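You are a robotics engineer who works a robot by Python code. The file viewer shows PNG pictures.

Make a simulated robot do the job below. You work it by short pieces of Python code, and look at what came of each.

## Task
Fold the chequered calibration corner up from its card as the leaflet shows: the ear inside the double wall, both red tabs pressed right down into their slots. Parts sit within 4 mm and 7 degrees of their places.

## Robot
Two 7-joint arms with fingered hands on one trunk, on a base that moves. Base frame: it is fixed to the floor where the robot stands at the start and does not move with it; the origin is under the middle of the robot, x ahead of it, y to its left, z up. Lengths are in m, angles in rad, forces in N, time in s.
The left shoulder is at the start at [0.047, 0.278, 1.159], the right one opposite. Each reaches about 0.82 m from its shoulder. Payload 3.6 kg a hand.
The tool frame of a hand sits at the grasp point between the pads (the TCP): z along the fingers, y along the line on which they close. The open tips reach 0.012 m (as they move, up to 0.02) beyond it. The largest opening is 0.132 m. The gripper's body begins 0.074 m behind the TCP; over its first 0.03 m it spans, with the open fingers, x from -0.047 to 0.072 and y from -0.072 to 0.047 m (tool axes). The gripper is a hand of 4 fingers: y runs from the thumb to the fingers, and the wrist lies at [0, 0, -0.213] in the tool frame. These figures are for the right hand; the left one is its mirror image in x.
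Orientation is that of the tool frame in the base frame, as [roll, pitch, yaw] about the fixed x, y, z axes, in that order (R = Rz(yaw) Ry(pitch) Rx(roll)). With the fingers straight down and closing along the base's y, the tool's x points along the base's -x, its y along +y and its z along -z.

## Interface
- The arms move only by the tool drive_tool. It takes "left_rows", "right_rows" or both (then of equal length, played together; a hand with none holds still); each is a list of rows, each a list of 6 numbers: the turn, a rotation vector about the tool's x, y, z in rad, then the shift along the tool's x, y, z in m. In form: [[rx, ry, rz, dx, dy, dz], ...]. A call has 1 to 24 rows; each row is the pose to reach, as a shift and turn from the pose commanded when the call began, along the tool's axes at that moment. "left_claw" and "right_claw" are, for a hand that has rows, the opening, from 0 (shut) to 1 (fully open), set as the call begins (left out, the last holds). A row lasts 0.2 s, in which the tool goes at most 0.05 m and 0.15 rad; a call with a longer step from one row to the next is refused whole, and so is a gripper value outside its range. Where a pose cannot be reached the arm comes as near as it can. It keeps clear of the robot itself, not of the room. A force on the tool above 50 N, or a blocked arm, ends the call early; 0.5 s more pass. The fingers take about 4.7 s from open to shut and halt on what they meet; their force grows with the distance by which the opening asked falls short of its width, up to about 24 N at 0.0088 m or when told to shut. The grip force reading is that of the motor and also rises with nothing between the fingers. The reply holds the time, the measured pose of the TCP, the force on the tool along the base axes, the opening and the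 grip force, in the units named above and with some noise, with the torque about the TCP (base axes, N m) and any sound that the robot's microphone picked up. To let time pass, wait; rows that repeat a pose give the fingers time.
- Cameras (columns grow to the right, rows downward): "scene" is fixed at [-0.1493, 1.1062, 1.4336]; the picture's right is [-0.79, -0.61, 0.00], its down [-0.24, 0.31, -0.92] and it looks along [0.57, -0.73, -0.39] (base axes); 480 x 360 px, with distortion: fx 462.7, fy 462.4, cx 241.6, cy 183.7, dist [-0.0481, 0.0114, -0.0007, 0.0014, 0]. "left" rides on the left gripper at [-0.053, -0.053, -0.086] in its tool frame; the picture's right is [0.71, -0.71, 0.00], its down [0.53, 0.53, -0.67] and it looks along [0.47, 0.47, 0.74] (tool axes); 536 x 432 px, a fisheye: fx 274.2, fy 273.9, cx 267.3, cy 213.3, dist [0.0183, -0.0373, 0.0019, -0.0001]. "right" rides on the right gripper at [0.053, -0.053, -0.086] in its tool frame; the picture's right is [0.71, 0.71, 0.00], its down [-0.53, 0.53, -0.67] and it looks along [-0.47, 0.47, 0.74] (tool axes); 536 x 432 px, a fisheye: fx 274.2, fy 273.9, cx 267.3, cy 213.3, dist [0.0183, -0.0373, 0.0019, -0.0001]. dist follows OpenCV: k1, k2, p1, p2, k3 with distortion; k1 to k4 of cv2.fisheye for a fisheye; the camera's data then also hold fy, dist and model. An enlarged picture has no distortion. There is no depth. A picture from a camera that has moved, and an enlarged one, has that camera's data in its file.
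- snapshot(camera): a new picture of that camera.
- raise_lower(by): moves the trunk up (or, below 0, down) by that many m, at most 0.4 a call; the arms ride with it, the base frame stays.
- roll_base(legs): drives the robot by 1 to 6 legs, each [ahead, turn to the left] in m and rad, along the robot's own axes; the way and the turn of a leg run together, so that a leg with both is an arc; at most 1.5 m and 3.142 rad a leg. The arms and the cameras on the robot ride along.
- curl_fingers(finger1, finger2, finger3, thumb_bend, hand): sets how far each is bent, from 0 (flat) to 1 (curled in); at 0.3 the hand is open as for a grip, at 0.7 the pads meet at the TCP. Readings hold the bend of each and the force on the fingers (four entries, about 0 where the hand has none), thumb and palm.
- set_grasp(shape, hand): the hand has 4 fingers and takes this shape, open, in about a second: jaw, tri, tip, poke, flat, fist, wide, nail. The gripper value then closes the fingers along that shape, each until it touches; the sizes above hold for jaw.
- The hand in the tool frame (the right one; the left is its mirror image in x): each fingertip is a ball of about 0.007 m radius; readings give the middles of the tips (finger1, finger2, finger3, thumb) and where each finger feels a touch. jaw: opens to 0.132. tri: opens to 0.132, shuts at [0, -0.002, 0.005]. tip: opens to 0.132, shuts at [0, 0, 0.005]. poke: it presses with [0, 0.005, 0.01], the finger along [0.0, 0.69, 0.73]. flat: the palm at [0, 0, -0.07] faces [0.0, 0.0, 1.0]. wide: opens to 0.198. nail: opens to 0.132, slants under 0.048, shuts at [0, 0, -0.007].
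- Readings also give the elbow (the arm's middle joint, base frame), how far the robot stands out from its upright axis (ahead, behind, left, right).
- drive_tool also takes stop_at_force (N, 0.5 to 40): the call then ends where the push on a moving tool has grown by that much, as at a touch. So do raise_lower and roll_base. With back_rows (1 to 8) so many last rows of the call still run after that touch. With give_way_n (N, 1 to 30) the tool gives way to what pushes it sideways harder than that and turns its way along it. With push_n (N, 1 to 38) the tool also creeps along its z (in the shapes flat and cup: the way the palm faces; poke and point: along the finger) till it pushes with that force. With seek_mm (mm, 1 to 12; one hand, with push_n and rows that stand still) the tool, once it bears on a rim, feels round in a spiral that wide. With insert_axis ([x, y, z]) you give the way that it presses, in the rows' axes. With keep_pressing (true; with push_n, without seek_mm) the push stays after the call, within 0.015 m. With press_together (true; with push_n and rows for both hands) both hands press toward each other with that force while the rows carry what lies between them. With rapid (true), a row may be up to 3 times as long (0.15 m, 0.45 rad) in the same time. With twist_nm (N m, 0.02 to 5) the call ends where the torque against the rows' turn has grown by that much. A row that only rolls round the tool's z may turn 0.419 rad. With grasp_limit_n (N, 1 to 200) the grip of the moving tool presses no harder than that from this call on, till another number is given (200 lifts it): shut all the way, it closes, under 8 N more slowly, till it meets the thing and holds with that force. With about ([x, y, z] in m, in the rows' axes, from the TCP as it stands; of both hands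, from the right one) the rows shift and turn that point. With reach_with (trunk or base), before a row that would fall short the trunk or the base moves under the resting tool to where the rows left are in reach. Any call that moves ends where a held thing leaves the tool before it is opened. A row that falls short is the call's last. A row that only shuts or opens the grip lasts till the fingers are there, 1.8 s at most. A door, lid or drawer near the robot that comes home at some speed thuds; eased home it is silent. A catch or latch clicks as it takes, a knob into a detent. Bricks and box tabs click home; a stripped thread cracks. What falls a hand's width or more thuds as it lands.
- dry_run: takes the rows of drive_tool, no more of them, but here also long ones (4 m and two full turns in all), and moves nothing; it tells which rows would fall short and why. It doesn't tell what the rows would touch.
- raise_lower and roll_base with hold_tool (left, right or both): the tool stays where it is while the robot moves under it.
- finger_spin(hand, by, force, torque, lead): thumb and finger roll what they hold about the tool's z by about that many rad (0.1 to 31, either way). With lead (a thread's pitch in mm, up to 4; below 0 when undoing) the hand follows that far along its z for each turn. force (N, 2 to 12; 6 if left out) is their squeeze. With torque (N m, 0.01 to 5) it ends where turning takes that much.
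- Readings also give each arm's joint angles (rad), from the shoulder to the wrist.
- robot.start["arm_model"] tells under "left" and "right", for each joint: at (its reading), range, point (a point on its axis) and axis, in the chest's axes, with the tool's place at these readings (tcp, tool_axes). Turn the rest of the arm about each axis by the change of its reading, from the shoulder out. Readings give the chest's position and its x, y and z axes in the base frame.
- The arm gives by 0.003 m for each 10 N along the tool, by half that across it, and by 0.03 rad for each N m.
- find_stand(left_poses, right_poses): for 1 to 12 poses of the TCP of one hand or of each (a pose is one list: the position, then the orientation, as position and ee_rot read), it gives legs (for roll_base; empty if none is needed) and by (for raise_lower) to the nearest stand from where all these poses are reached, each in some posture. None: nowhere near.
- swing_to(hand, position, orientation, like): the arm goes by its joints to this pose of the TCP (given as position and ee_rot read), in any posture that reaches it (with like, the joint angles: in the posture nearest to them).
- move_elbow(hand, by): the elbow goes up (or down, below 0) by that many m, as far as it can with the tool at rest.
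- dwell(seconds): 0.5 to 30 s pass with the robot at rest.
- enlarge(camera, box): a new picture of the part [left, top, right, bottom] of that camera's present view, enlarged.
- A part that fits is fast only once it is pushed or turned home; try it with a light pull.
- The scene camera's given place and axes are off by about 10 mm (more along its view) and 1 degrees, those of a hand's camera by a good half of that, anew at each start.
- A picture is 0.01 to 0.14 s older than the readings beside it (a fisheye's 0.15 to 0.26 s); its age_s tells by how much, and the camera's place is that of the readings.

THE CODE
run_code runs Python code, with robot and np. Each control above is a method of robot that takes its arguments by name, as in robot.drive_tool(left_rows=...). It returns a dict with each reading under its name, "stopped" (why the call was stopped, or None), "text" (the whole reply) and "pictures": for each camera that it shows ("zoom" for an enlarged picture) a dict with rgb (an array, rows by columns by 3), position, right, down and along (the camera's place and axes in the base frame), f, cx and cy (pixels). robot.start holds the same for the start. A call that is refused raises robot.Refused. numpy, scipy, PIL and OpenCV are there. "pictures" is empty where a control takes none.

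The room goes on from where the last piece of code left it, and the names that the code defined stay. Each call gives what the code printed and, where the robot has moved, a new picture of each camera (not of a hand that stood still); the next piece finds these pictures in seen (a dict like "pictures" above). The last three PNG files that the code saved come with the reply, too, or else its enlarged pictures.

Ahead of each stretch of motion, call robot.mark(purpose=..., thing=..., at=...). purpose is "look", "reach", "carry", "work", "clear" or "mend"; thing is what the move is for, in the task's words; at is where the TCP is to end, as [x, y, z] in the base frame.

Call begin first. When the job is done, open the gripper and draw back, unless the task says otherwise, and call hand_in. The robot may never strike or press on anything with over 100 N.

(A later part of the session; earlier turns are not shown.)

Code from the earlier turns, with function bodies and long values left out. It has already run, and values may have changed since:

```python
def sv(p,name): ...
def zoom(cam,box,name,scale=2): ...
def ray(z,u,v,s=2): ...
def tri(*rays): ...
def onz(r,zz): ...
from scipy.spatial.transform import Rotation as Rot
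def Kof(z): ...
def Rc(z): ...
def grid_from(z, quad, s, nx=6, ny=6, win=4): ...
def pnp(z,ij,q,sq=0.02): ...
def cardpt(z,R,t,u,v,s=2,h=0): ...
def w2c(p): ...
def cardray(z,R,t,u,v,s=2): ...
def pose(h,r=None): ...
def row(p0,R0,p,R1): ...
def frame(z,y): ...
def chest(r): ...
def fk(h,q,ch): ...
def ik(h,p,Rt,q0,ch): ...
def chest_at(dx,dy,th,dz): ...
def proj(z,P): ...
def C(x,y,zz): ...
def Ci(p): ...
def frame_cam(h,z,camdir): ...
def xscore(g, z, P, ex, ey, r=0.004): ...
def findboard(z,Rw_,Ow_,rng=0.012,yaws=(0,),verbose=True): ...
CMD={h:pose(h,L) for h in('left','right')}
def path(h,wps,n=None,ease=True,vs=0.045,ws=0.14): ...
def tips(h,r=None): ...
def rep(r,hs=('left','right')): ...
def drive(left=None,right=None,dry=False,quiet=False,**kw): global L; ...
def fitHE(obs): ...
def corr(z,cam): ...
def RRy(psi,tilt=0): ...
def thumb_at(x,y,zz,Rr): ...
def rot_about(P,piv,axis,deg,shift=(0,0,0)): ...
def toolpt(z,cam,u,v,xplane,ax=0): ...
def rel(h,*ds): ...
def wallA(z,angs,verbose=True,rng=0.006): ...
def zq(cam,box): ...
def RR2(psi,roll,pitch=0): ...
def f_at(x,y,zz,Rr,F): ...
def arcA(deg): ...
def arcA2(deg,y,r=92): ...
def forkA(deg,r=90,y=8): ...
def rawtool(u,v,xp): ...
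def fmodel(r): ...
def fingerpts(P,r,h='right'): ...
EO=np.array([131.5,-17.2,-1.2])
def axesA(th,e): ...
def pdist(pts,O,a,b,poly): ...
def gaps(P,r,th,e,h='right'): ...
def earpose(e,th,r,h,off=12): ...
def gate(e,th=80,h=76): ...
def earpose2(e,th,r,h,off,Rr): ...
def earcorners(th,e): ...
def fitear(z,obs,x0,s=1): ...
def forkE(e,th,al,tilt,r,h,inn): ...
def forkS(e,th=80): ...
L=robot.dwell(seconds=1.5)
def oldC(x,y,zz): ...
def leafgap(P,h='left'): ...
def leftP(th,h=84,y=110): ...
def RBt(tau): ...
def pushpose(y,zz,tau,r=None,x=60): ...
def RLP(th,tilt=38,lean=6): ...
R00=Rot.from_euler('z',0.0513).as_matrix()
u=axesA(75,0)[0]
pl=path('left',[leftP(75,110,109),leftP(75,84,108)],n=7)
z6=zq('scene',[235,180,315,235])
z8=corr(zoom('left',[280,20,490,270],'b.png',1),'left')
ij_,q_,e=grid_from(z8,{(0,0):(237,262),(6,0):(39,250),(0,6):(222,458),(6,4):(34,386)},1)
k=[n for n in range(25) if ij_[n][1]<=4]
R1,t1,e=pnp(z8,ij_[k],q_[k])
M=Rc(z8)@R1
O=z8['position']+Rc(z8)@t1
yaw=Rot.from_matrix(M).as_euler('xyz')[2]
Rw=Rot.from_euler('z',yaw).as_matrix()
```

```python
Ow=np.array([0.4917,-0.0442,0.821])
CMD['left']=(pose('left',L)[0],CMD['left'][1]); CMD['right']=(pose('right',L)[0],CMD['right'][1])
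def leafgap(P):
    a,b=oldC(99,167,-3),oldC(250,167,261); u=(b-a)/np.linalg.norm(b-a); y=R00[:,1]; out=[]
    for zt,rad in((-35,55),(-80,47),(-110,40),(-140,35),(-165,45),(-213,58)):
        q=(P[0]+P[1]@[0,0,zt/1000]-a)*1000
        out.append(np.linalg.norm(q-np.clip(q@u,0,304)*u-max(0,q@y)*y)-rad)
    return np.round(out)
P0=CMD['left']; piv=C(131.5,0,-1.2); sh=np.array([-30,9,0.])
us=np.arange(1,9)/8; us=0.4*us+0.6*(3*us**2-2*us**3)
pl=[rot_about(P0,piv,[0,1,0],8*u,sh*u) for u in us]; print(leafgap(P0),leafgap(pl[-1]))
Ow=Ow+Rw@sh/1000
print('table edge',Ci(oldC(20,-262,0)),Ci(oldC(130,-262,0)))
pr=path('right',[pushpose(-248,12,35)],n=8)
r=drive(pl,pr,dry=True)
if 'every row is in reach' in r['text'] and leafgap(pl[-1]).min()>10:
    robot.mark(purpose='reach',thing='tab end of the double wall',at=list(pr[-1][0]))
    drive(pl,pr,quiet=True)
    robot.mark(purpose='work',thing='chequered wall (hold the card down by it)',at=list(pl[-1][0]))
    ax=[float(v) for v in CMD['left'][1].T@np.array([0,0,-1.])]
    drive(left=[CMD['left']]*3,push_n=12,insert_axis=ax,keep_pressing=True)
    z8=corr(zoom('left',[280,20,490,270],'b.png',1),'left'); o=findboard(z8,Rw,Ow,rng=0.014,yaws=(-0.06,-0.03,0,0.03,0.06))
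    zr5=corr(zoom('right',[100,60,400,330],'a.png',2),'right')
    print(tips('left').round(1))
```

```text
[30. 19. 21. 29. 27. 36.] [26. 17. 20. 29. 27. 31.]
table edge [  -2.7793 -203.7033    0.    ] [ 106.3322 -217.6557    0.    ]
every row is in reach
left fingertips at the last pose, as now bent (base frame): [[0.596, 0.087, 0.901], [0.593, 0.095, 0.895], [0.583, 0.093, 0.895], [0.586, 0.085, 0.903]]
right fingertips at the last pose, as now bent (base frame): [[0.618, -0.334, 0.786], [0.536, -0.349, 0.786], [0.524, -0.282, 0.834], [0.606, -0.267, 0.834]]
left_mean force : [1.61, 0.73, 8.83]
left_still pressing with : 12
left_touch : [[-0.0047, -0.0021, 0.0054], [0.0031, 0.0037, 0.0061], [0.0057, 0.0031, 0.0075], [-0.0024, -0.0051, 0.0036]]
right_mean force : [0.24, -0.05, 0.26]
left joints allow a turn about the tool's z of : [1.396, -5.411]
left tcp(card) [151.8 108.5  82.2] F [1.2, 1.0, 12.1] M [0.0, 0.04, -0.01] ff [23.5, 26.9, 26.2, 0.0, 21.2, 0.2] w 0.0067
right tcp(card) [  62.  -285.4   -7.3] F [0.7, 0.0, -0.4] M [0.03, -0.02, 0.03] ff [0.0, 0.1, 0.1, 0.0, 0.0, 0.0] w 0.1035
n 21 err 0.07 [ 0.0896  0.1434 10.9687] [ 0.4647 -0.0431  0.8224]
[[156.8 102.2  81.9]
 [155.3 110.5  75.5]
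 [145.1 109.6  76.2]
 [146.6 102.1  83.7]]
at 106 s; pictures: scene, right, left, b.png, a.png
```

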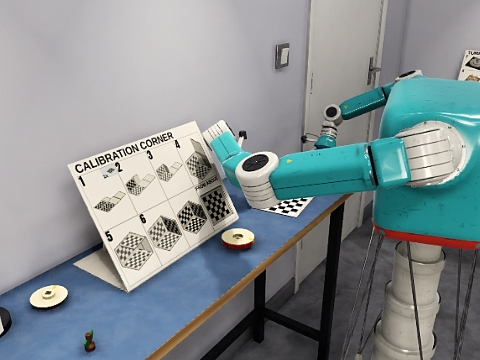

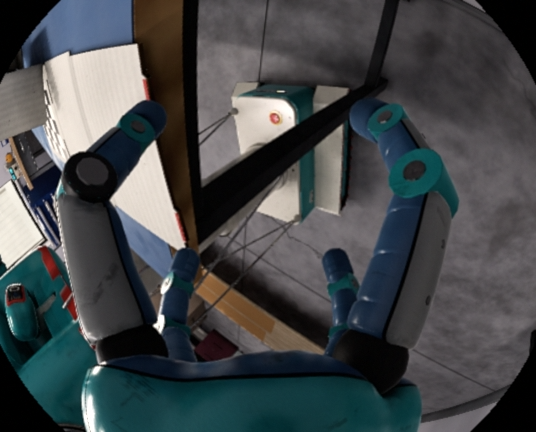

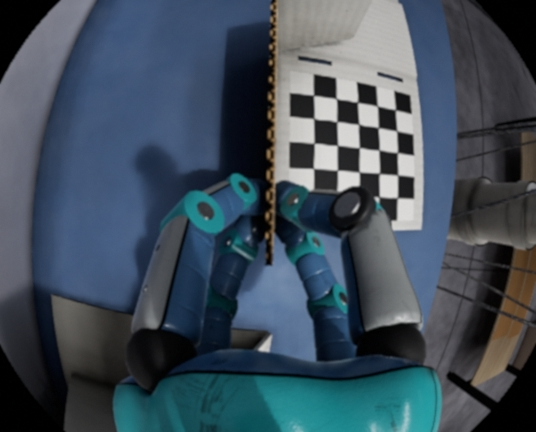

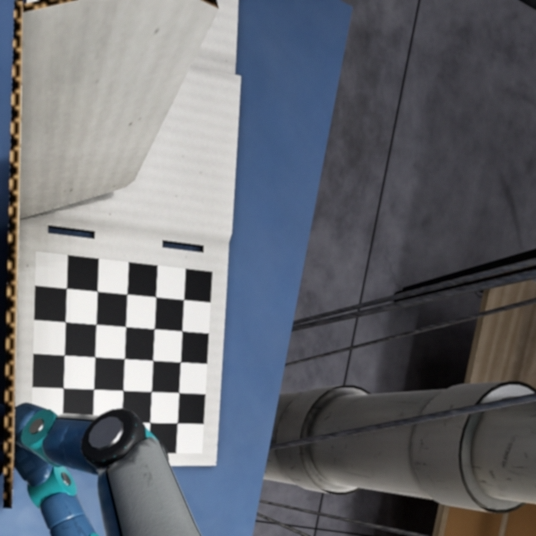

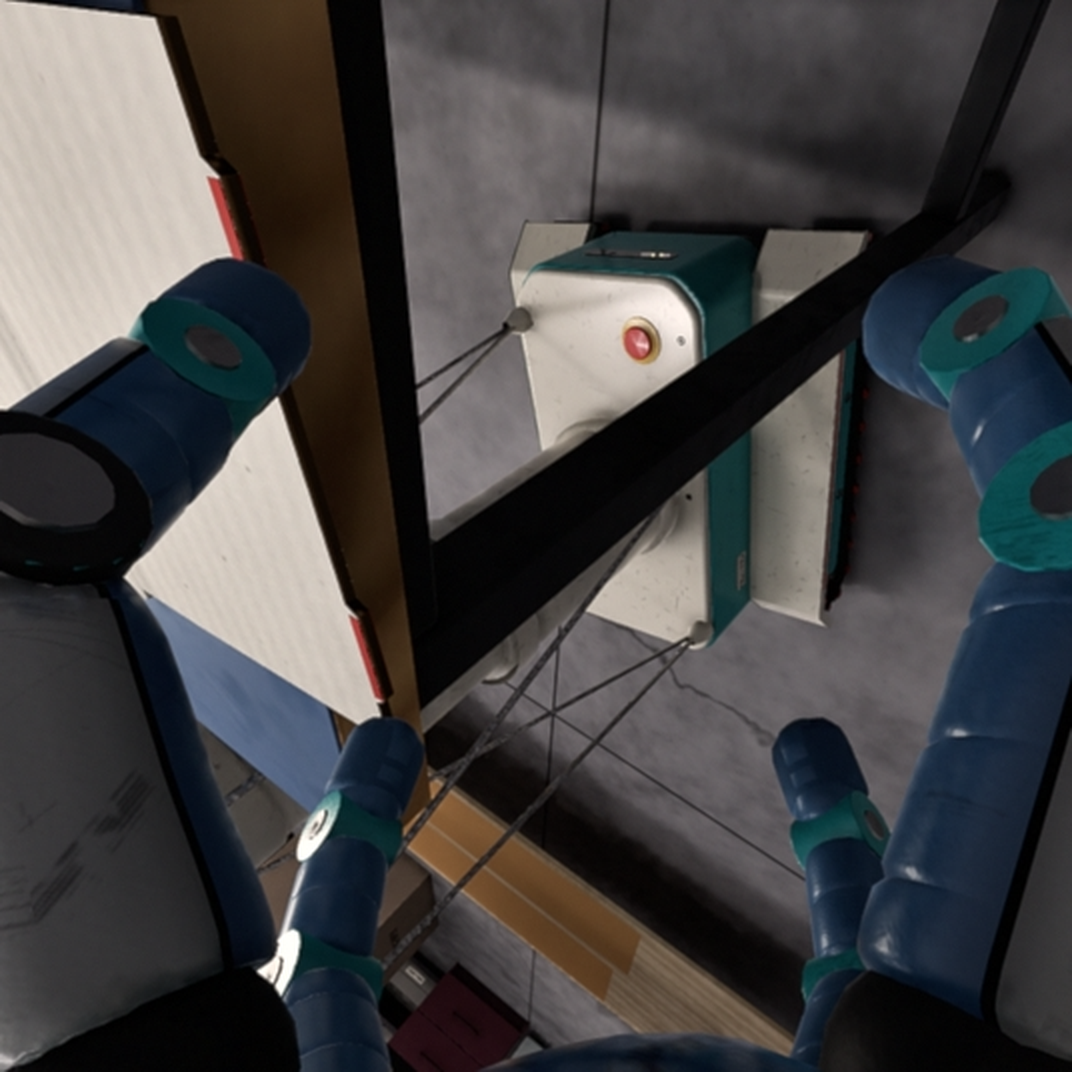

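```python
Ow=np.array([0.4643,-0.042,0.821]); yaw=np.radians(10.97); Rw=Rot.from_euler('z',yaw).as_matrix()
for nm,uv in(('corner far (125.4,-230.7)',(162,15)),('tab2 far (109.8,-233.6)',(221,176)),('tab1 far (34,-233.6)',(357,617)),('tab1 near (10,-233.6)',(384,699))): print(nm,Ci(onz(ray(zr5,*uv),0.821)).round(1))
CMD['right']=(pose('right',L)[0],CMD['right'][1])
def arcB(deg,x=62):
    a=np.radians(deg); r=np.interp(deg,[-3,5,15,35,55,70],[209,208,206,201,197,195]); tau=np.interp(deg,[30,88],[35,25])
    return pushpose(-20.5-r*np.cos(a),-1.2+r*np.sin(a),tau,x=x)
pp=[pushpose(-248,4,35,x=62),pushpose(-245,-7,35,x=62),pushpose(-238,-13,35,x=62),pushpose(-232,-12,35,x=62)]+[arcB(a) for a in (-2,0,3,7,12,17,22,27,31,34,35)]
r=drive(right=pp,dry=True)
if 'every row is in reach' in r['text']:
    robot.mark(purpose='work',thing='outer panel of the double wall (fold it up)',at=list(arcB(87)[0]))
    drive(right=pp); print(tips('right').round(1))
    z8=corr(zoom('left',[260,0,490,270],'b.png',2),'left'); o=findboard(z8,Rw,Ow,rng=0.008,yaws=(-0.03,0,0.03))
```

```text
corner far (125.4,-230.7) [ 126.9 -230.9    0. ]
tab2 far (109.8,-233.6) [ 110.8 -232.7    0. ]
tab1 far (34,-233.6) [  35.2 -232.3    0. ]
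tab1 near (10,-233.6) [  12.  -232.8    0. ]
every row is in reach
right fingertips at the last pose, as now bent (base frame): [[0.614, -0.273, 0.888], [0.532, -0.289, 0.888], [0.519, -0.221, 0.935], [0.601, -0.205, 0.935]]
left_still pressing with : 12
left_touch : [[-0.0038, -0.0021, 0.0041], [0.0024, 0.0048, 0.0048], [0.0067, 0.0033, 0.0091], [-0.0022, -0.0055, 0.0038]]
right_touch : [None, None, [-0.0687, -0.0049, -0.0069], [-0.005, -0.0649, -0.0072]]
right joints allow a turn about the tool's z of : [3.491, -2.618]
left tcp(card) [149.7 108.6  80.2] F [1.1, 0.3, 10.8] M [-0.04, 0.1, -0.04] ff [22.3, 25.6, 26.1, 0.0, 20.3, 0.0] w 0.0067
right tcp(card) [  60.6 -223.7   92.7] F [-0.2, -1.0, -0.3] M [0.03, 0.04, 0.03] ff [0.0, 0.0, 0.5, 0.1, 0.2, 0.0] w 0.105
[[ 101.9 -255.9   64.7]
 [  19.1 -255.3   65.3]
 [  18.5 -186.6  112.2]
 [ 102.2 -186.6  111.5]]
n 21 err 0.08 [0.0192 0.3652 9.5206] [ 0.4601 -0.04    0.8225]
at 110 s; pictures: scene, right, b.png
```

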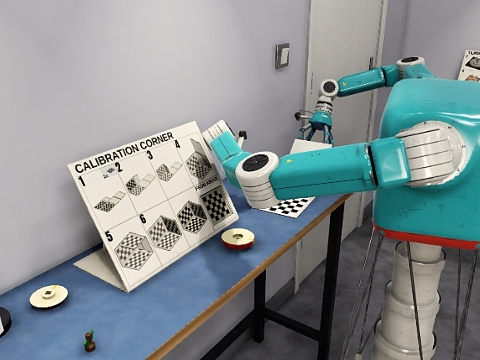

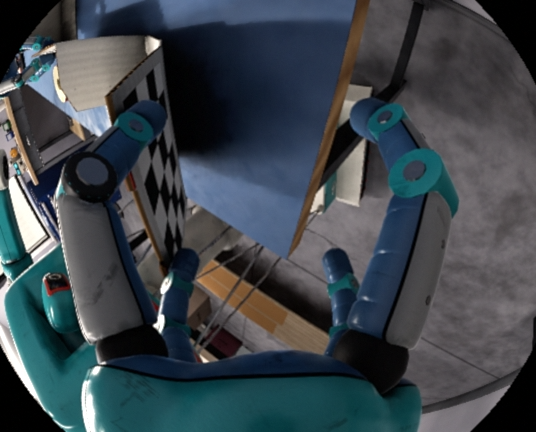

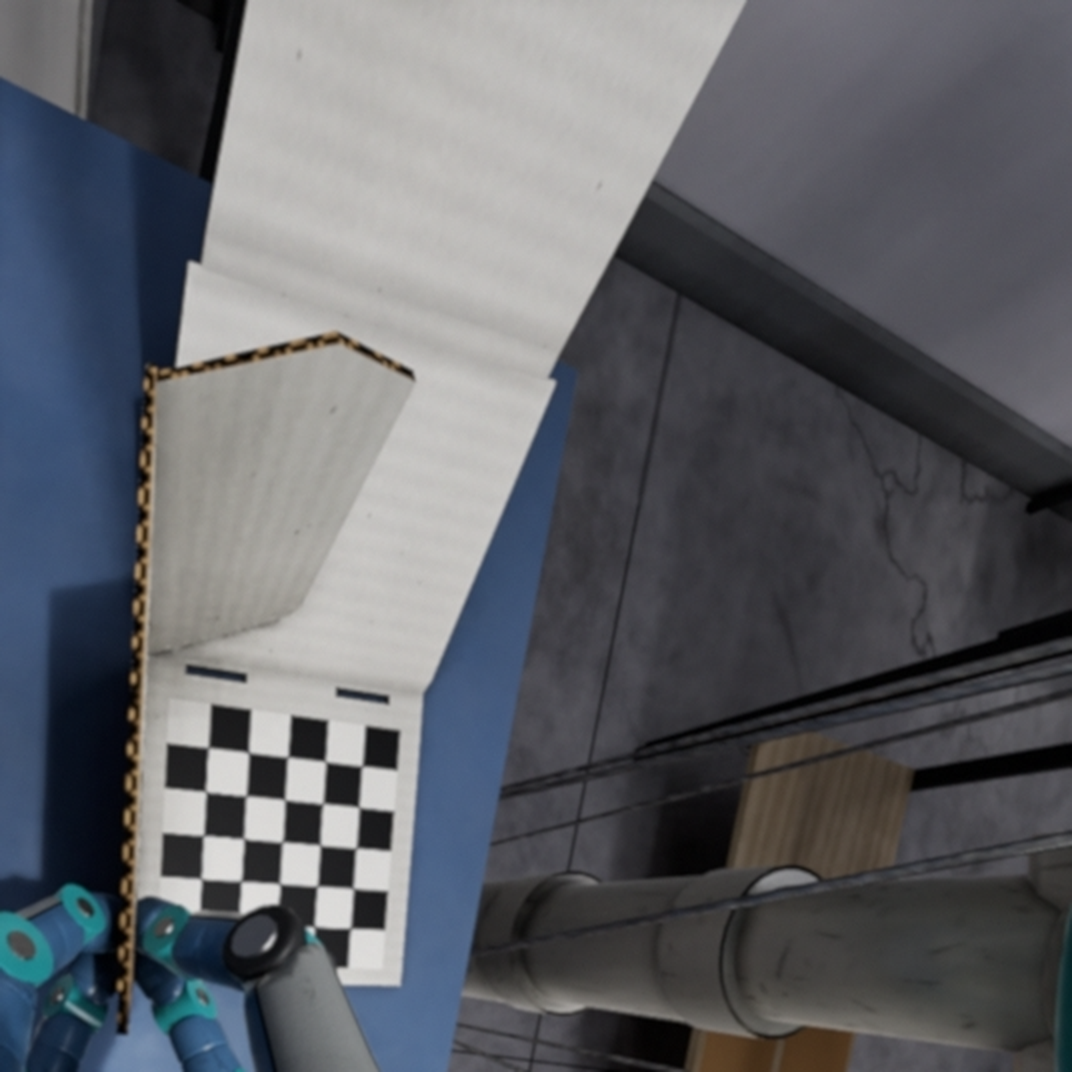

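```python
Ow=np.array([0.4601,-0.0395,0.821]); yaw=np.radians(9.52); Rw=Rot.from_euler('z',yaw).as_matrix()
zr5=corr(zoom('right',[40,10,220,190],'a.png',2),'right')
z6=corr(zoom('scene',[260,115,370,225],'c.png',2),'scene')
```

```text
at 110 s; pictures: a.png, c.png
```

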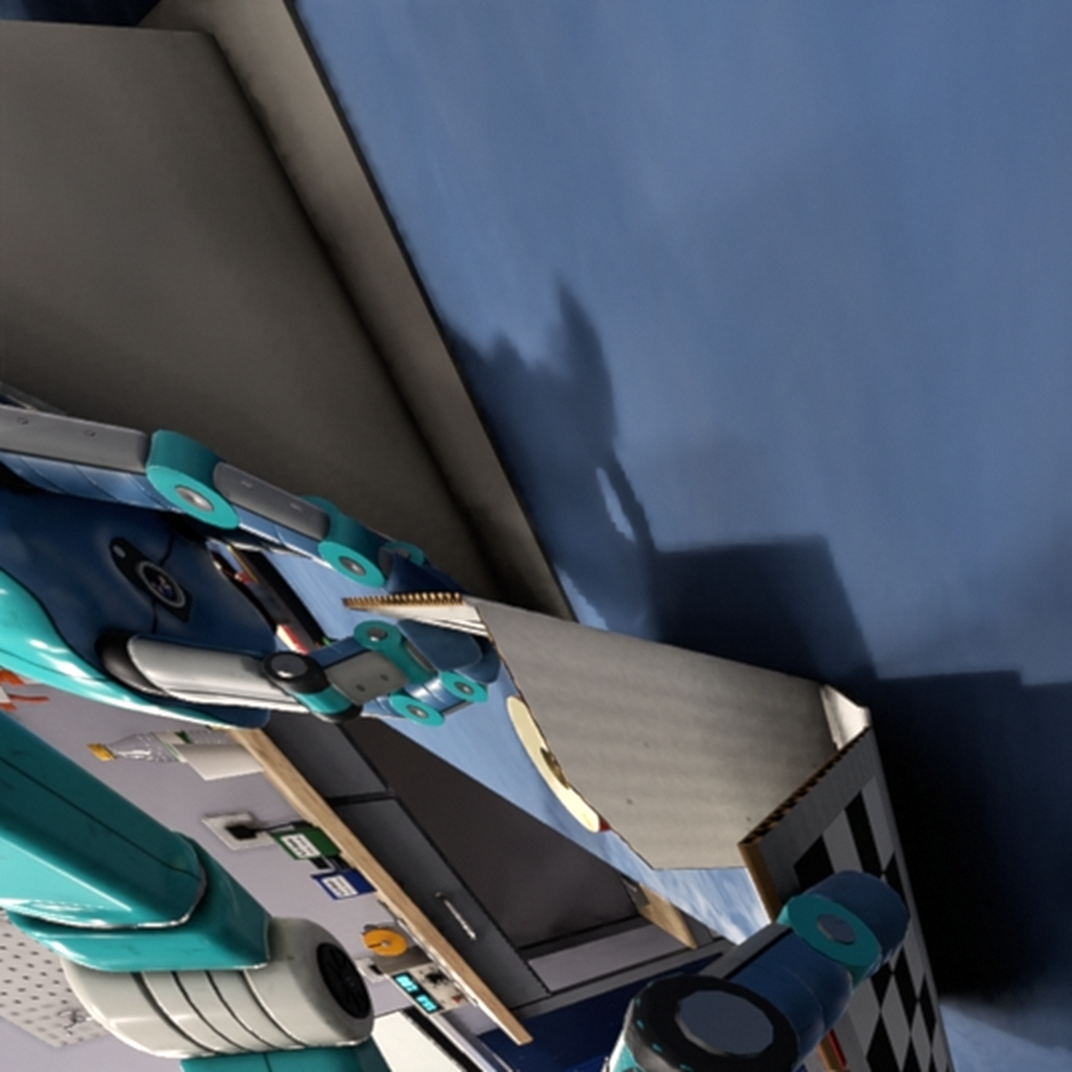

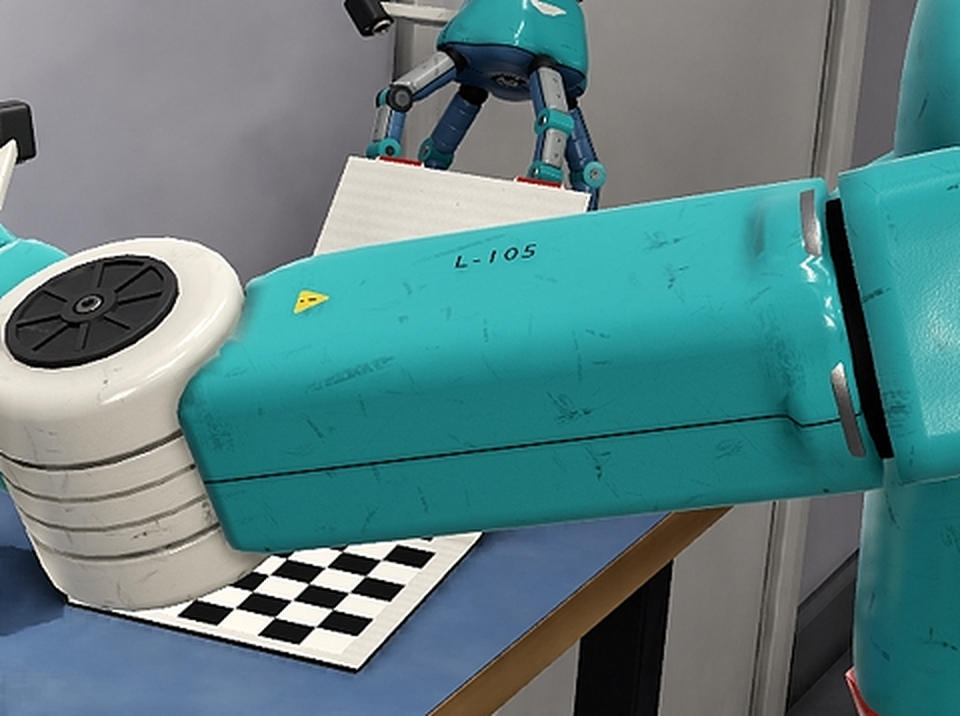

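```python
def onx(z,uv,x,s=2):
    o,d=ray(z,*uv,s=s); o=Ci(o); d=Rw.T@d; return o+d*(x-o[0])/d[0]
HB=np.array([-20.5,-1.2])
def pol(p,o=HB): v=p[1:]-o; return np.array([np.hypot(*v),np.degrees(np.arctan2(v[1],-v[0]))%360]).round(1)
a=onx(z8,(188,261),132);b=onx(z8,(556,380),-13.5); print(a,b,pol(a),pol(b))
c=onx(zr5,(740,845),125.4); d=onx(z6,(350,156),125.4); e=onx(z6,(590,194),-6); print(c,d,e,pol(c,b[1:]),pol(d,b[1:]),pol(e,b[1:]))
print(onx(zr5,(864,707),132),onx(z8,(426,690),-12))
```

```text
[ 132.     -119.1162   44.3609] [ -13.5    -112.0892   50.3968] [108.6  24.8] [105.1  29.4]
[ 125.4    -179.2319  125.1934] [ 125.4    -177.1616  128.5036] [  -6.     -173.4823  129.7789] [100.5  48.1] [101.7  50.2] [100.4  52.3]
[132.     -99.8657  42.0709] [-12.     -20.7577   2.5472]
at 110 s; pictures: none, as the robot has not moved
```

```python
LB,LS=103.5,7.0
def dirv(a): a=np.radians(a); return np.array([-np.cos(a),np.sin(a)])
def chain(B,s1,s2):
    p1=HB+LB*dirv(B); p2=p1+LS*dirv(B+s1); return p1,p2,B+s1+s2
def pushI(B,phi,r,tau,rr=None,x=61):
    p1,p2,a=chain(B,phi/2,phi/2); p=p2+r*dirv(a)+8.0*dirv(a-90); return pushpose(p[0],p[1],tau,rr,x)
print(Ci(pushI(28,22,87,35)[0]),Ci(pose('right',L)[0]))
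CMD['right']=(pose('right',L)[0],CMD['right'][1])
pp=path('right',[pushI(40,29,84,34),pushI(52,36,81,32),pushI(64,42,80,28),pushI(73,46,80,25),pushI(80,50,80,22)],n=14)
r=drive(right=pp,dry=True)
if 'every row is in reach' in r['text']:
    drive(right=pp); print(tips('right').round(1))
    z8=corr(zoom('left',[260,0,490,270],'b.png',2),'left'); o=findboard(z8,Rw,Ow,rng=0.008,yaws=(-0.03,0,0.03))
    zr5=corr(zoom('right',[140,0,400,270],'a.png',2),'right')
```

```text
[  61.     -216.9975   93.0601] [  70.0045 -225.2808   92.7   ]
every row is in reach
right fingertips at the last pose, as now bent (base frame): [[0.573, -0.09, 0.965], [0.491, -0.104, 0.965], [0.477, -0.027, 0.997], [0.56, -0.014, 0.996]]
left_still pressing with : 12
left_touch : [[-0.0039, -0.0017, 0.004], [0.0025, 0.0051, 0.0048], [0.0055, 0.0033, 0.0083], [-0.0027, -0.0054, 0.0032]]
right_touch : [None, None, None, [-0.0037, -0.0642, 0.0119]]
right joints allow a turn about the tool's z of : [2.443, -3.491]
left tcp(card) [150.6 109.1  79.9] F [-0.1, 1.4, 12.5] M [-0.03, 0.18, -0.08] ff [22.6, 26.2, 28.7, 0.0, 19.9, 0.1] w 0.0067
right tcp(card) [ 61.6 -32.8 163.5] F [0.4, -1.6, 0.4] M [0.04, -0.01, -0.03] ff [0.1, 0.0, 0.0, 0.0, 1.4, 0.1] w 0.1055
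[[103.  -70.3 143.5]
 [ 20.2 -69.5 143.2]
 [ 18.8   8.8 173.9]
 [102.4   7.2 173.6]]
n 21 err 0.09 [0.0588 0.4943 8.8862] [ 0.4573 -0.0381  0.8238]
at 113 s; pictures: scene, right, b.png, a.png
```

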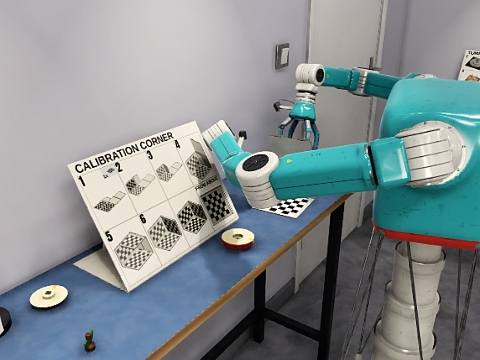

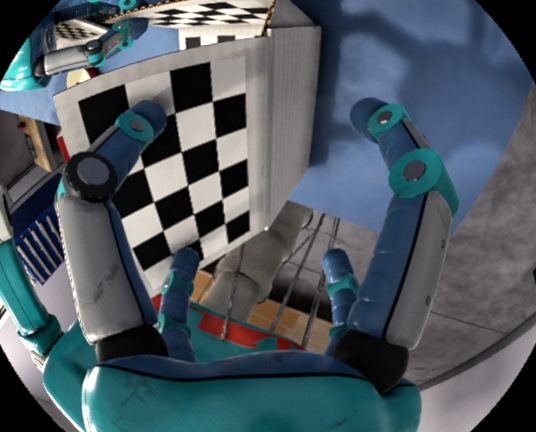

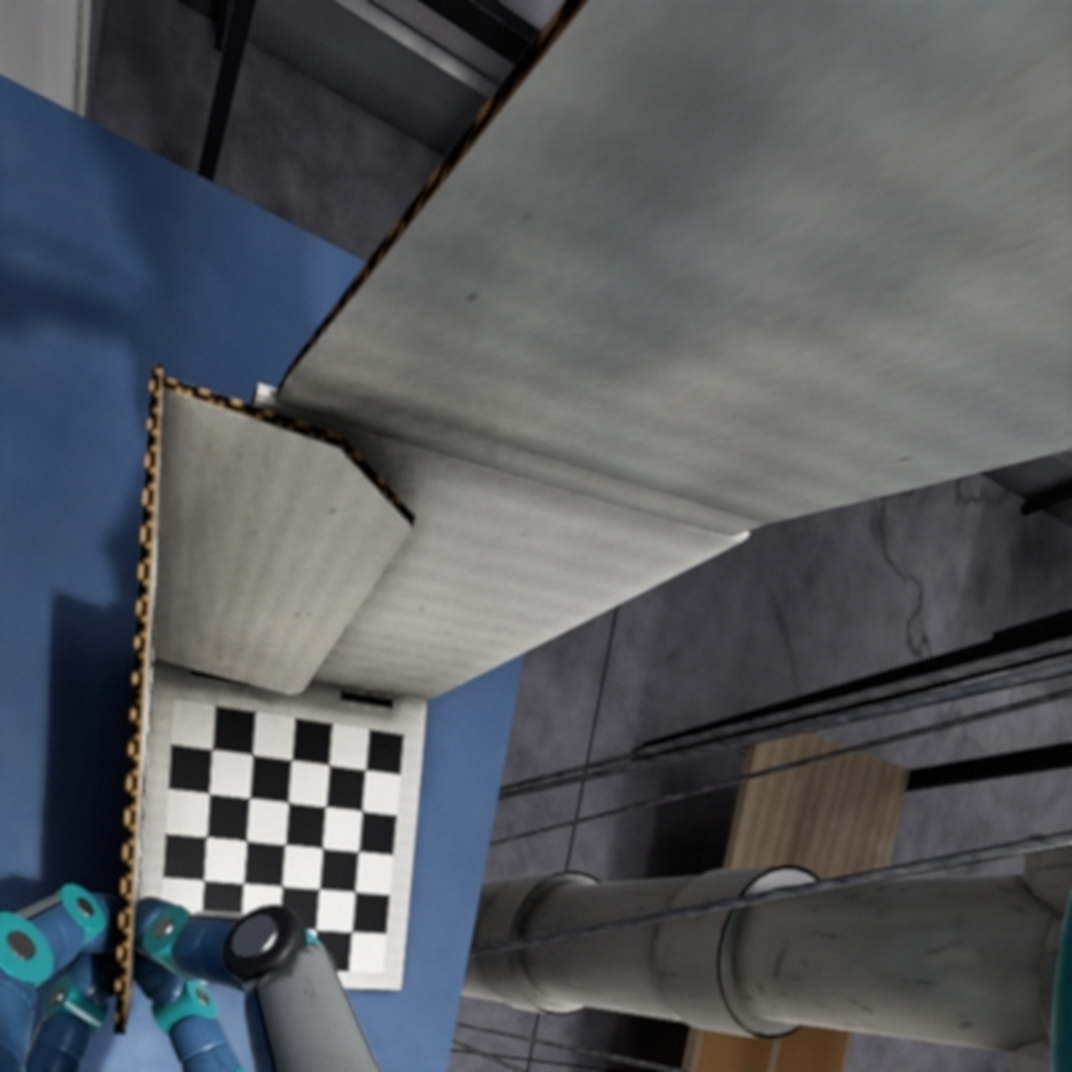

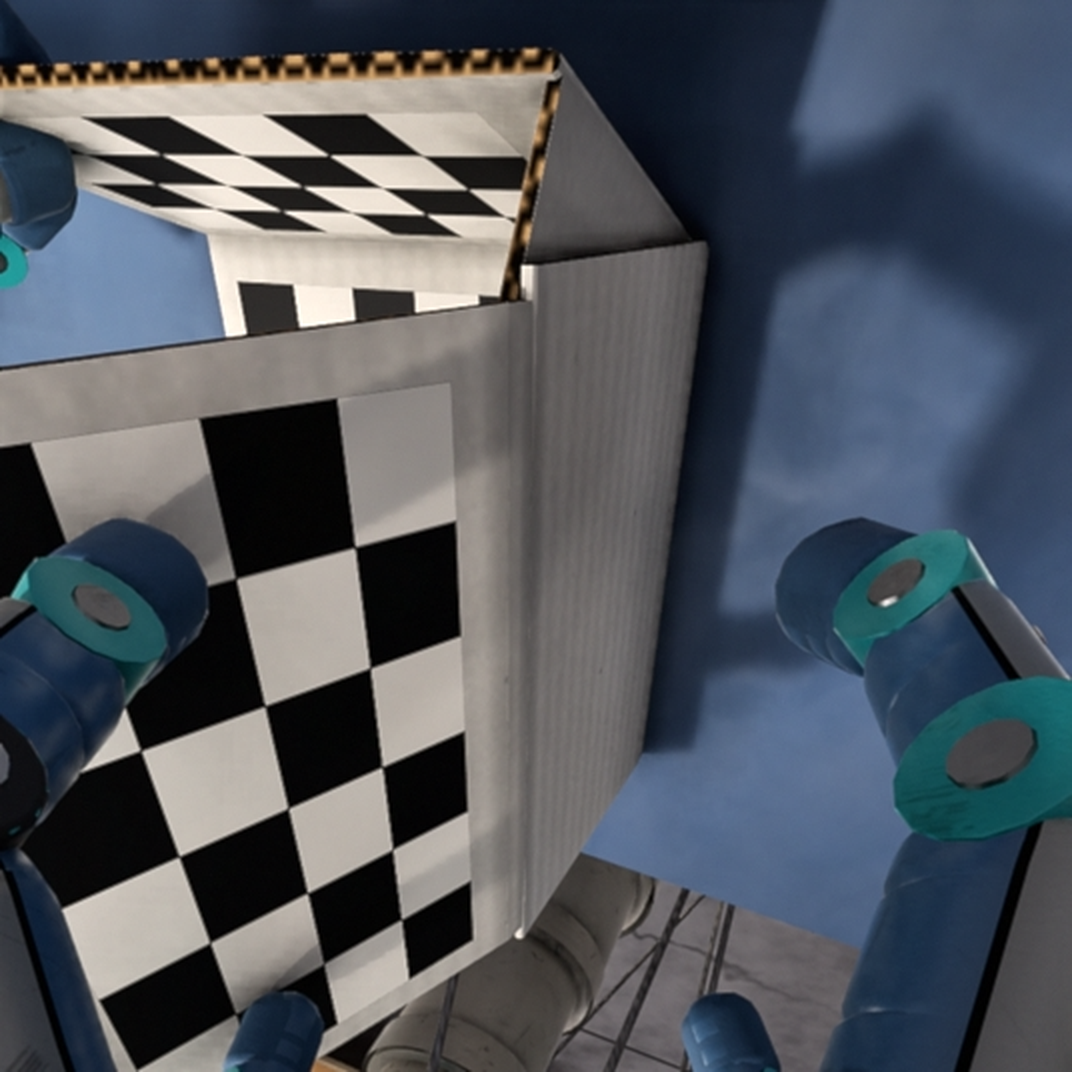

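```python
def relock(z,o):
    # camera data made to agree with the card frame through the floor pattern
    z=dict(z); M=Rw@o[0].T; z['right'],z['down'],z['along']=M.T; z['position']=Ow-M@o[1]; return z
Ow=np.array([0.4573,-0.0378,0.821]); yaw=np.radians(8.89); Rw=Rot.from_euler('z',yaw).as_matrix()
zz8=relock(z8,o)
a=onx(zz8,(258,384),132);b=onx(zz8,(748,535),-13.5); print(a,b,pol(a),pol(b))
fitear(zz8,{3:(412,522),4:(341,443),5:(163,383),1:(291,694),2:(303,691)},[77,90],s=2)
def innerpose(z,quad,s=2):
    ij,q,e=grid_from(z,quad,s,nx=6,ny=4)
    H,W=z['rgb'].shape[:2]
    while True:
        R1,t1,e=pnp(z,ij,q)
        c=(R1@np.c_[ij*.02,np.zeros(len(ij))].T).T+t1; er=np.linalg.norm(np.c_[z['cx']+z['f']*c[:,0]/c[:,2],z['cy']+z['f']*c[:,1]/c[:,2]]-q,axis=1)
        if er.max()<0.4 or len(q)<=6: break
        k=np.arange(len(q))!=er.argmax(); q=q[k];ij=ij[k]
    M=Rw.T@Rc(z)@R1; O=Ci(z['position']+Rc(z)@t1)
    print('inner n',len(q),round(e,2),'xdir',M[:,0],'angle',round(np.degrees(np.arctan2(M[2,1],-M[1,1]))%360,1),'origin',O.round(1),'mid',(O+60*M[:,0]).round(1)); return M,O
innerpose(zr5,{(5,1):(356,548),(5,2):(237,578),(2,1):(394,849),(2,3):(211,941),(4,3):(140,750)})
for uvl,uvr in(((258,384),(527,264)),((748,535),(519,938)),((157,368),(558,62))):
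    p,e=tri(ray(z8,*uvl),ray(zr5,*uvr)); print(Ci(p).round(1),round(e[0]*2000,1))
wallA(zr5,np.arange(72,84,2))
print(Ci(onz(ray(zr5,707,242),0.8195)),Ci(onz(ray(zr5,643,755),0.8195)))
```

```text
[132.     -17.3798 100.7132] [-13.5    -13.9856 102.3155] [102.   91.8] [103.7  93.6]
A, ear [ 77.8 103.3] res [ 1.6  1.8 -1.   1.7 -0.7 -9.7 -2.7 -3.5 -2.4 -2.9]
inner n 14 0.09 xdir [ 1.      0.0013 -0.0028] angle 115.6 origin [  0.3  -6.7 118.7] mid [ 60.3  -6.7 118.5]
[133.9 -13.9 105.5] 0.6
[-10.2 -13.5 105.4] 2.0
[155.  -16.2 101.1] 0.9
wallA n 12 err 0.13 coarse 78 angle 76.8 ydir [-0.0019  1.     -0.0069] hinge [129.7   1.7  -2.7] edge [153.4   2.5  97.7]
[132.593  -18.8236  -1.5   ] [-11.8447 -20.216   -1.5   ]
at 113 s; pictures: none, as the robot has not moved
```

```python
CMD['left']=pose('left',L); P0=CMD['left']; piv=C(131.5,0,-1.2)
us=np.arange(1,10)/9; us=0.4*us+0.6*(3*us**2-2*us**3)
pl=[rot_about(P0,piv,[0,1,0],-13.5*u) for u in us]
robot.mark(purpose='work',thing='chequered wall (bring it upright)',at=list(pl[-1][0]))
ax=[float(v) for v in CMD['left'][1].T@np.array([0,0,-1.])]
drive(left=pl,push_n=13,insert_axis=ax,keep_pressing=True); print(tips('left').round(1))
z8=corr(zoom('left',[260,0,490,270],'b.png',2),'left'); o=findboard(z8,Rw,Ow,rng=0.008,yaws=(-0.03,0,0.03))
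zr5=corr(zoom('right',[140,0,400,270],'a.png',2),'right')
```

```text
left_still pressing with : 13
left_touch : [[-0.0051, -0.0025, 0.0048], [0.002, 0.0045, 0.0051], [0.0057, 0.0037, 0.0098], [-0.0023, -0.004, 0.0037]]
right_touch : [None, None, None, [-0.0035, -0.0637, 0.0127]]
left joints allow a turn about the tool's z of : [1.571, -4.363]
left tcp(card) [132.2 109.   83.3] F [-0.1, 1.4, 13.1] M [-0.03, 0.16, -0.05] ff [22.3, 26.8, 28.9, 0.0, 19.1, 0.0] w 0.006
right tcp(card) [ 64.1 -34.2 163.8] F [0.2, -1.3, -0.5] M [0.05, -0.03, -0.04] ff [0.0, 0.0, 0.0, 0.0, 1.6, 0.0] w 0.1059
[[137.3 102.7  84.2]
 [137.1 111.   77.6]
 [127.1 109.9  75.9]
 [128.2 102.7  82.7]]
n 22 err 0.09 [0.1065 0.393  8.8885] [ 0.4575 -0.0395  0.8211]
at 115 s; pictures: scene, left, b.png, a.png
```

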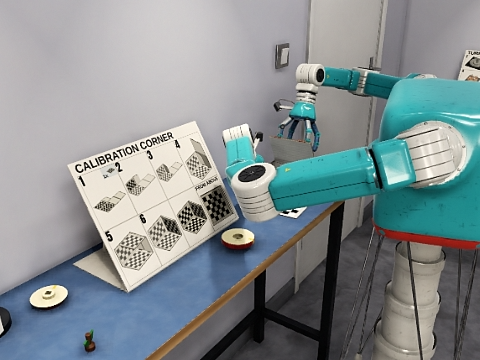

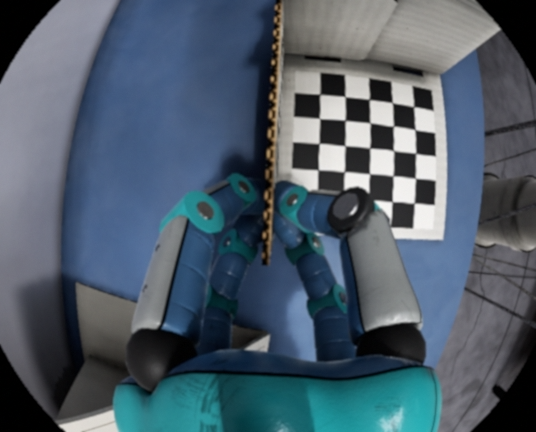

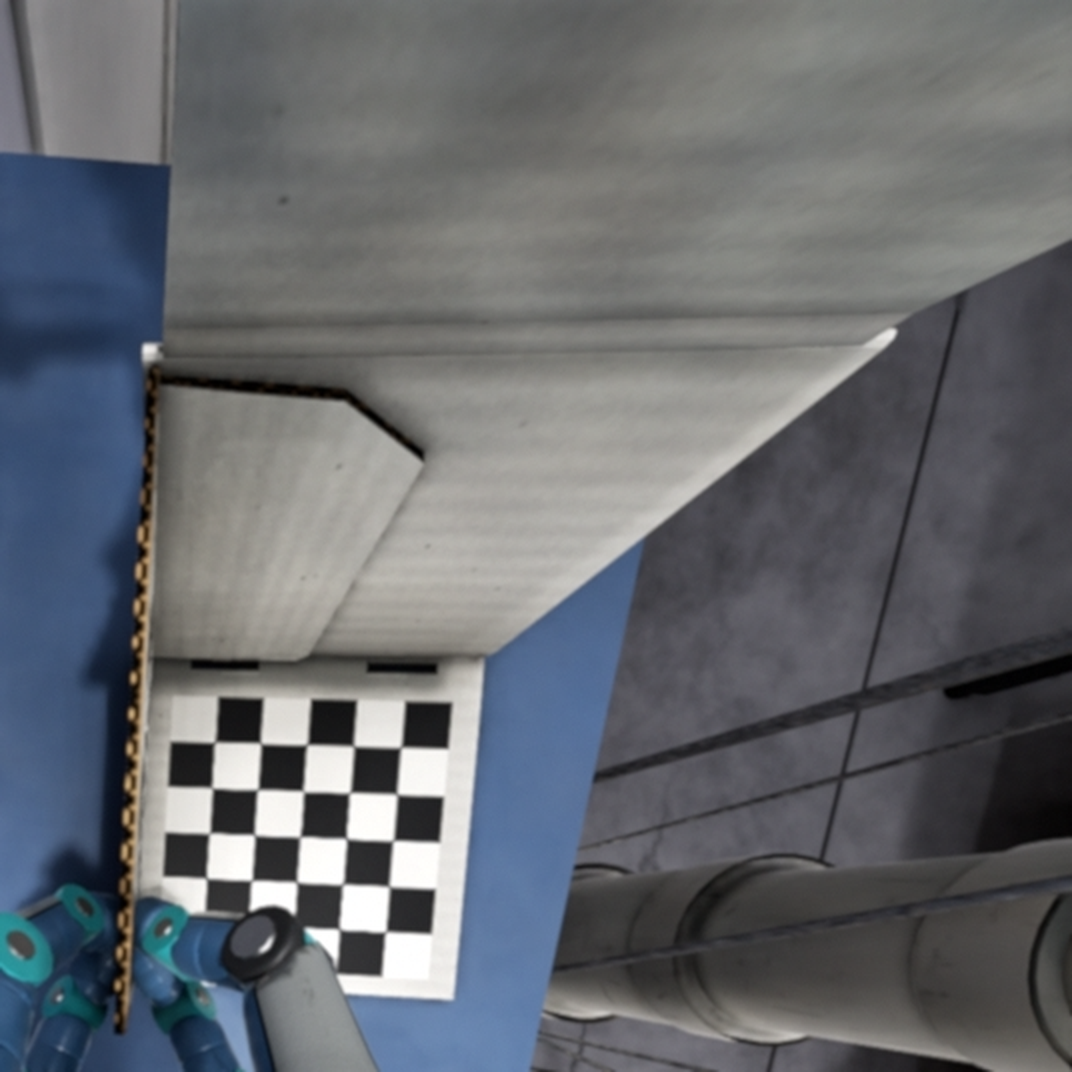

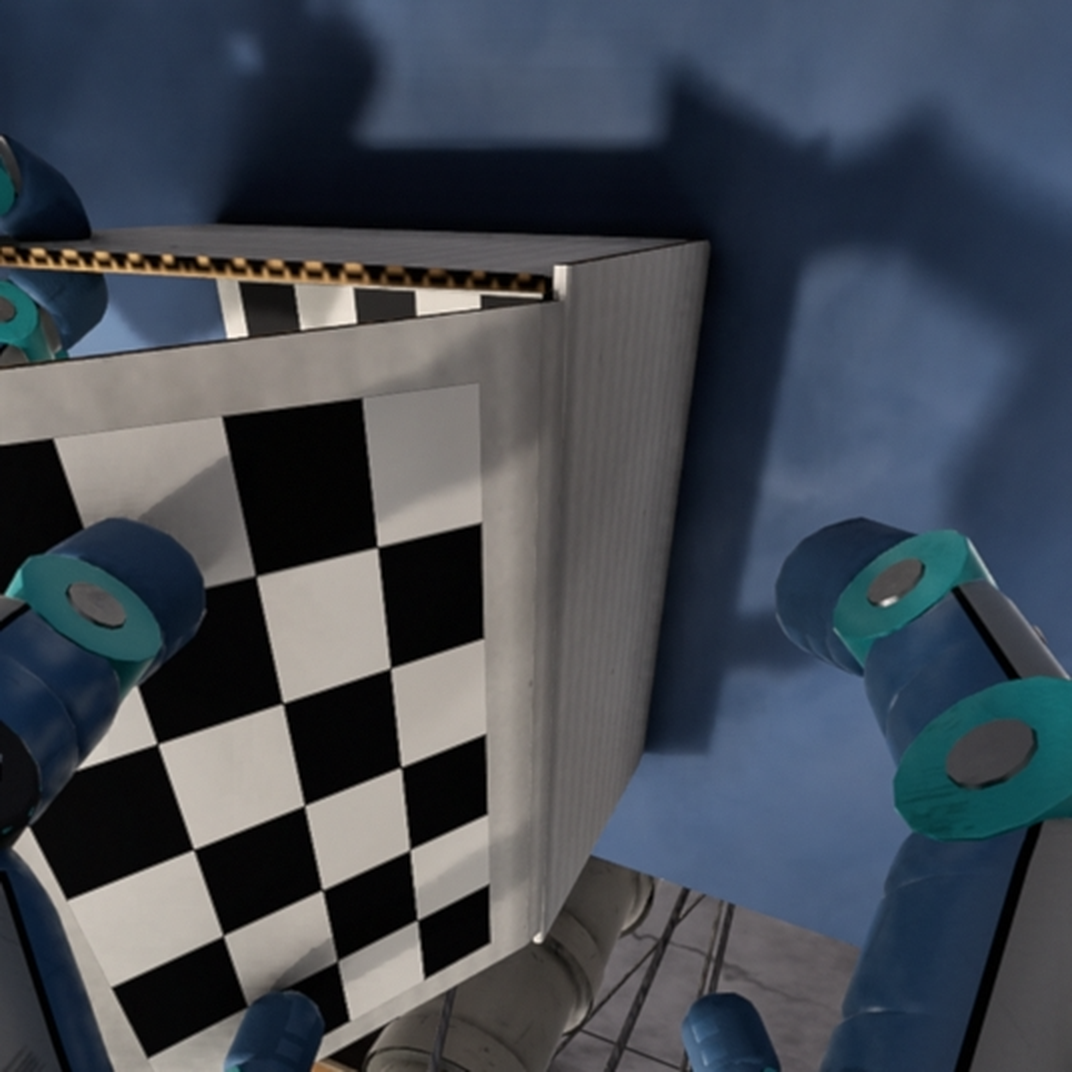

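```python
Ow=np.array([0.4578,-0.0385,0.821]); zz8=relock(z8,o)
for uv,x_ in(((150,345),132),((893,331),-13.5),((164,356),125.4),((164,329),125.4)): print(onx(zz8,uv,x_).round(1))
fitear(zz8,{3:(424,460),4:(346,399),5:(162,384),1:(296,661)},[90,90],s=2)
innerpose(zr5,{(5,1):(378,548),(5,2):(257,576),(2,1):(411,849),(2,3):(226,934),(4,3):(159,744)})
for uvl,uvr in(((150,345),(562,266)),((893,331),(538,940))):
    p,e=tri(ray(z8,*uvl),ray(zr5,*uvr)); print(Ci(p).round(1),round(e[0]*2000,1))
HB=np.array([-19.5,-1.2]); LB,LS=104,6.3
CMD['right']=(pose('right',L)[0],CMD['right'][1]); print(Ci(CMD['right'][0]),Ci(pushI(91,27,68,22)[0]))
pp=path('right',[pushI(90.5,ph,r_,ta,x=60) for ph,r_,ta in ((37,67,19),(48,66,16),(59,65,12),(70,65,9),(81,66,5),(92,67,2))],n=13)
r=drive(right=pp,dry=True)
if 'every row is in reach' in r['text']:
    robot.mark(purpose='work',thing='inner panel of the double wall (fold it over the ear)',at=list(pp[-1][0]))
    drive(right=pp); print(tips('right').round(1))
    z8=corr(zoom('left',[260,0,490,270],'b.png',1),'left'); o=findboard(z8,Rw,Ow,rng=0.008,yaws=(-0.03,0,0.03))
    zr5=corr(zoom('right',[140,30,400,300],'a.png',2),'right')
```

```text
[132.  -33.2  91.6]
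[-13.5 -20.2 102. ]
[125.4  85.2 188.2]
[125.4  85.9 189.4]
A, ear [91.5 90.7] res [  0.7   1.3   0.9   0.9  -1.6 -12.3  -2.7  -3.6]
inner n 15 0.08 xdir [ 1.      0.0031 -0.002 ] angle 119.3 origin [ -0.4 -10.4 118.4] mid [ 59.6 -10.2 118.2]
[132.1 -17.8 104.3] 1.3
[ -9.5 -18.2 104.6] 0.4
[ 63.6966 -33.4453 163.8   ] [ 61.     -32.4572 161.4224]
every row is in reach
right fingertips at the last pose, as now bent (base frame): [[0.563, -0.052, 0.931], [0.481, -0.065, 0.931], [0.468, 0.017, 0.933], [0.551, 0.031, 0.934]]
left_still pressing with : 13
left_touch : [[-0.005, -0.002, 0.0034], [0.002, 0.0048, 0.0043], [0.0056, 0.0031, 0.0095], [-0.002, -0.0049, 0.0032]]
right_touch : [None, None, [-0.063, 0.0045, 0.0128], None]
right joints allow a turn about the tool's z of : [2.269, -3.665]
left tcp(card) [131.4 109.6  83.3] F [-0.6, 1.7, 12.7] M [-0.05, 0.08, -0.04] ff [21.1, 27.1, 27.3, 0.0, 19.6, 0.0] w 0.006
right tcp(card) [ 60.1  11.5 116.7] F [-0.1, -0.4, 1.9] M [0.04, 0.1, 0.0] ff [0.0, 0.0, 1.6, 0.1, 0.1, 0.1] w 0.1054
[[101.6 -30.5 110.4]
 [ 18.8 -30.1 110.1]
 [ 16.9  53.4 112.3]
 [102.2  53.1 113. ]]
n 5 err 0.15 [-0.8793 -1.8273  8.9828] [ 0.4592 -0.039   0.8247]
at 118 s; pictures: scene, right, b.png, a.png
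```

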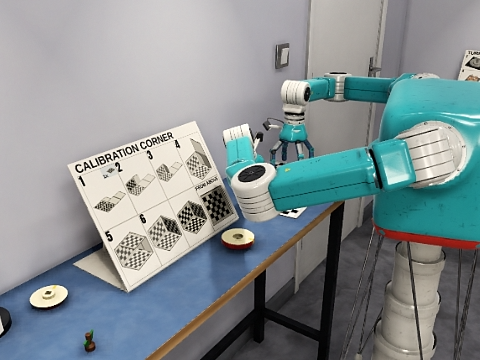

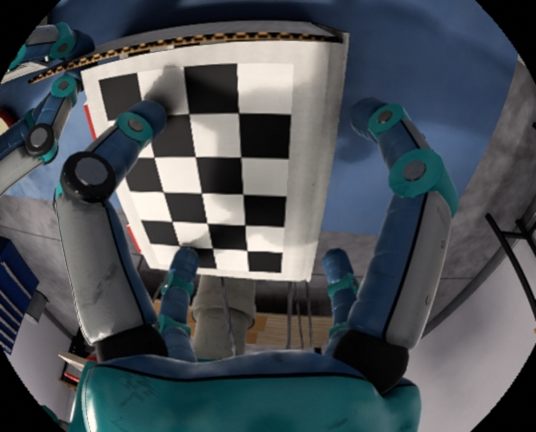

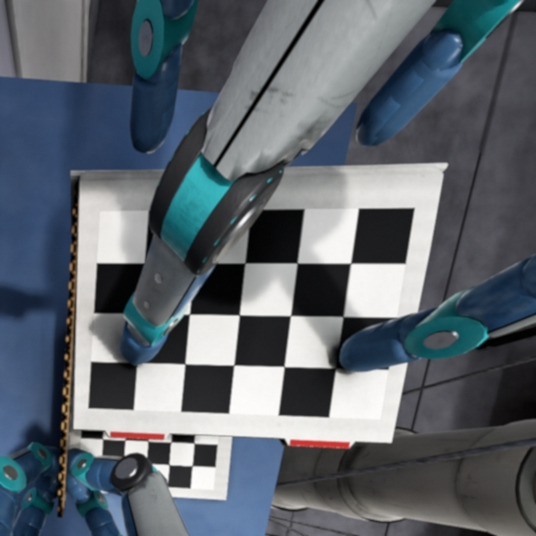

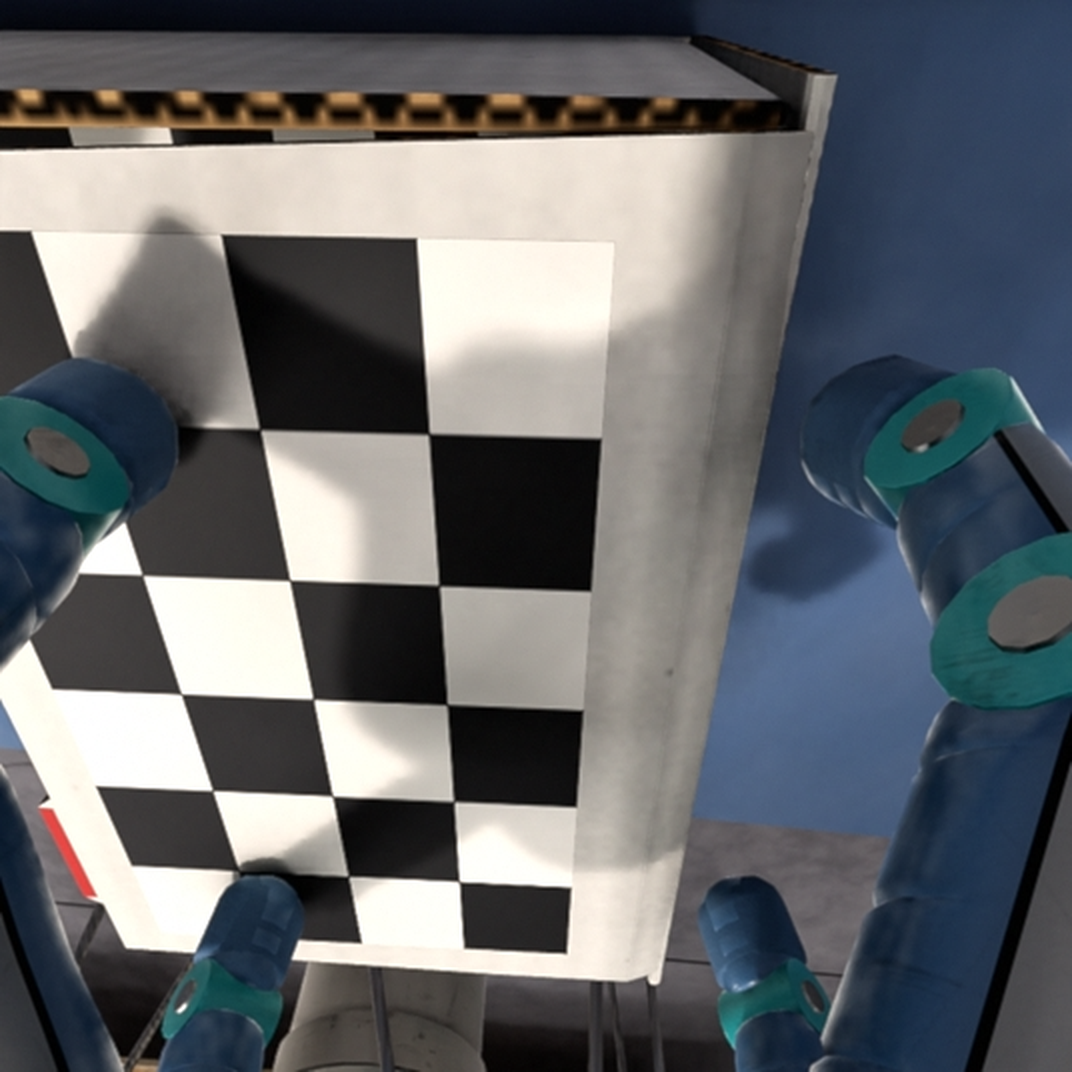

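```python
M,O=innerpose(zr5,{(5,1):(429,435),(5,2):(262,430),(2,1):(455,802),(2,3):(214,791),(4,3):(144,575)})
def onplane(z,uv,M,O,s=2):
    o_,d=ray(z,*uv,s=s); o_=M.T@(Ci(o_)-O); d=M.T@Rw.T@d; return (o_-d*o_[2]/d[2]).round(1)
for uv in ((127,948),(92,897),(41,808),(735,133),(812,130),(0,150)): print(onplane(zr5,uv,M,O))
for uv in ((0,127),(700,130),(0,91)): print('A top',Ci(onz(ray(zr5,*uv),0.821+0.102)).round(1))
print(onx(zr5,(833,73),132),onx(zr5,(657,985),-11))
z9=corr(zoom('left',[235,90,365,220],'b.png',2),'left')
```

```text
inner n 13 0.07 xdir [ 1.      0.0017 -0.0025] angle 181.6 origin [ -1.2  -1.7 104.4] mid [ 58.8  -1.6 104.2]
[-5.6 88.5  0. ]
[10.3 90.4  0. ]
[34.1 91.3  0. ]
[128.8 -10.6   0. ]
[129.1 -17.6   0. ]
[126.7  60.4   0. ]
A top [127.2  58.3 102. ]
A top [127.6  -9.1 102. ]
A top [129.9  57.2 102. ]
[132.     -20.1918 103.7255] [-11.     -20.2493 104.1461]
at 118 s; pictures: b.png
```

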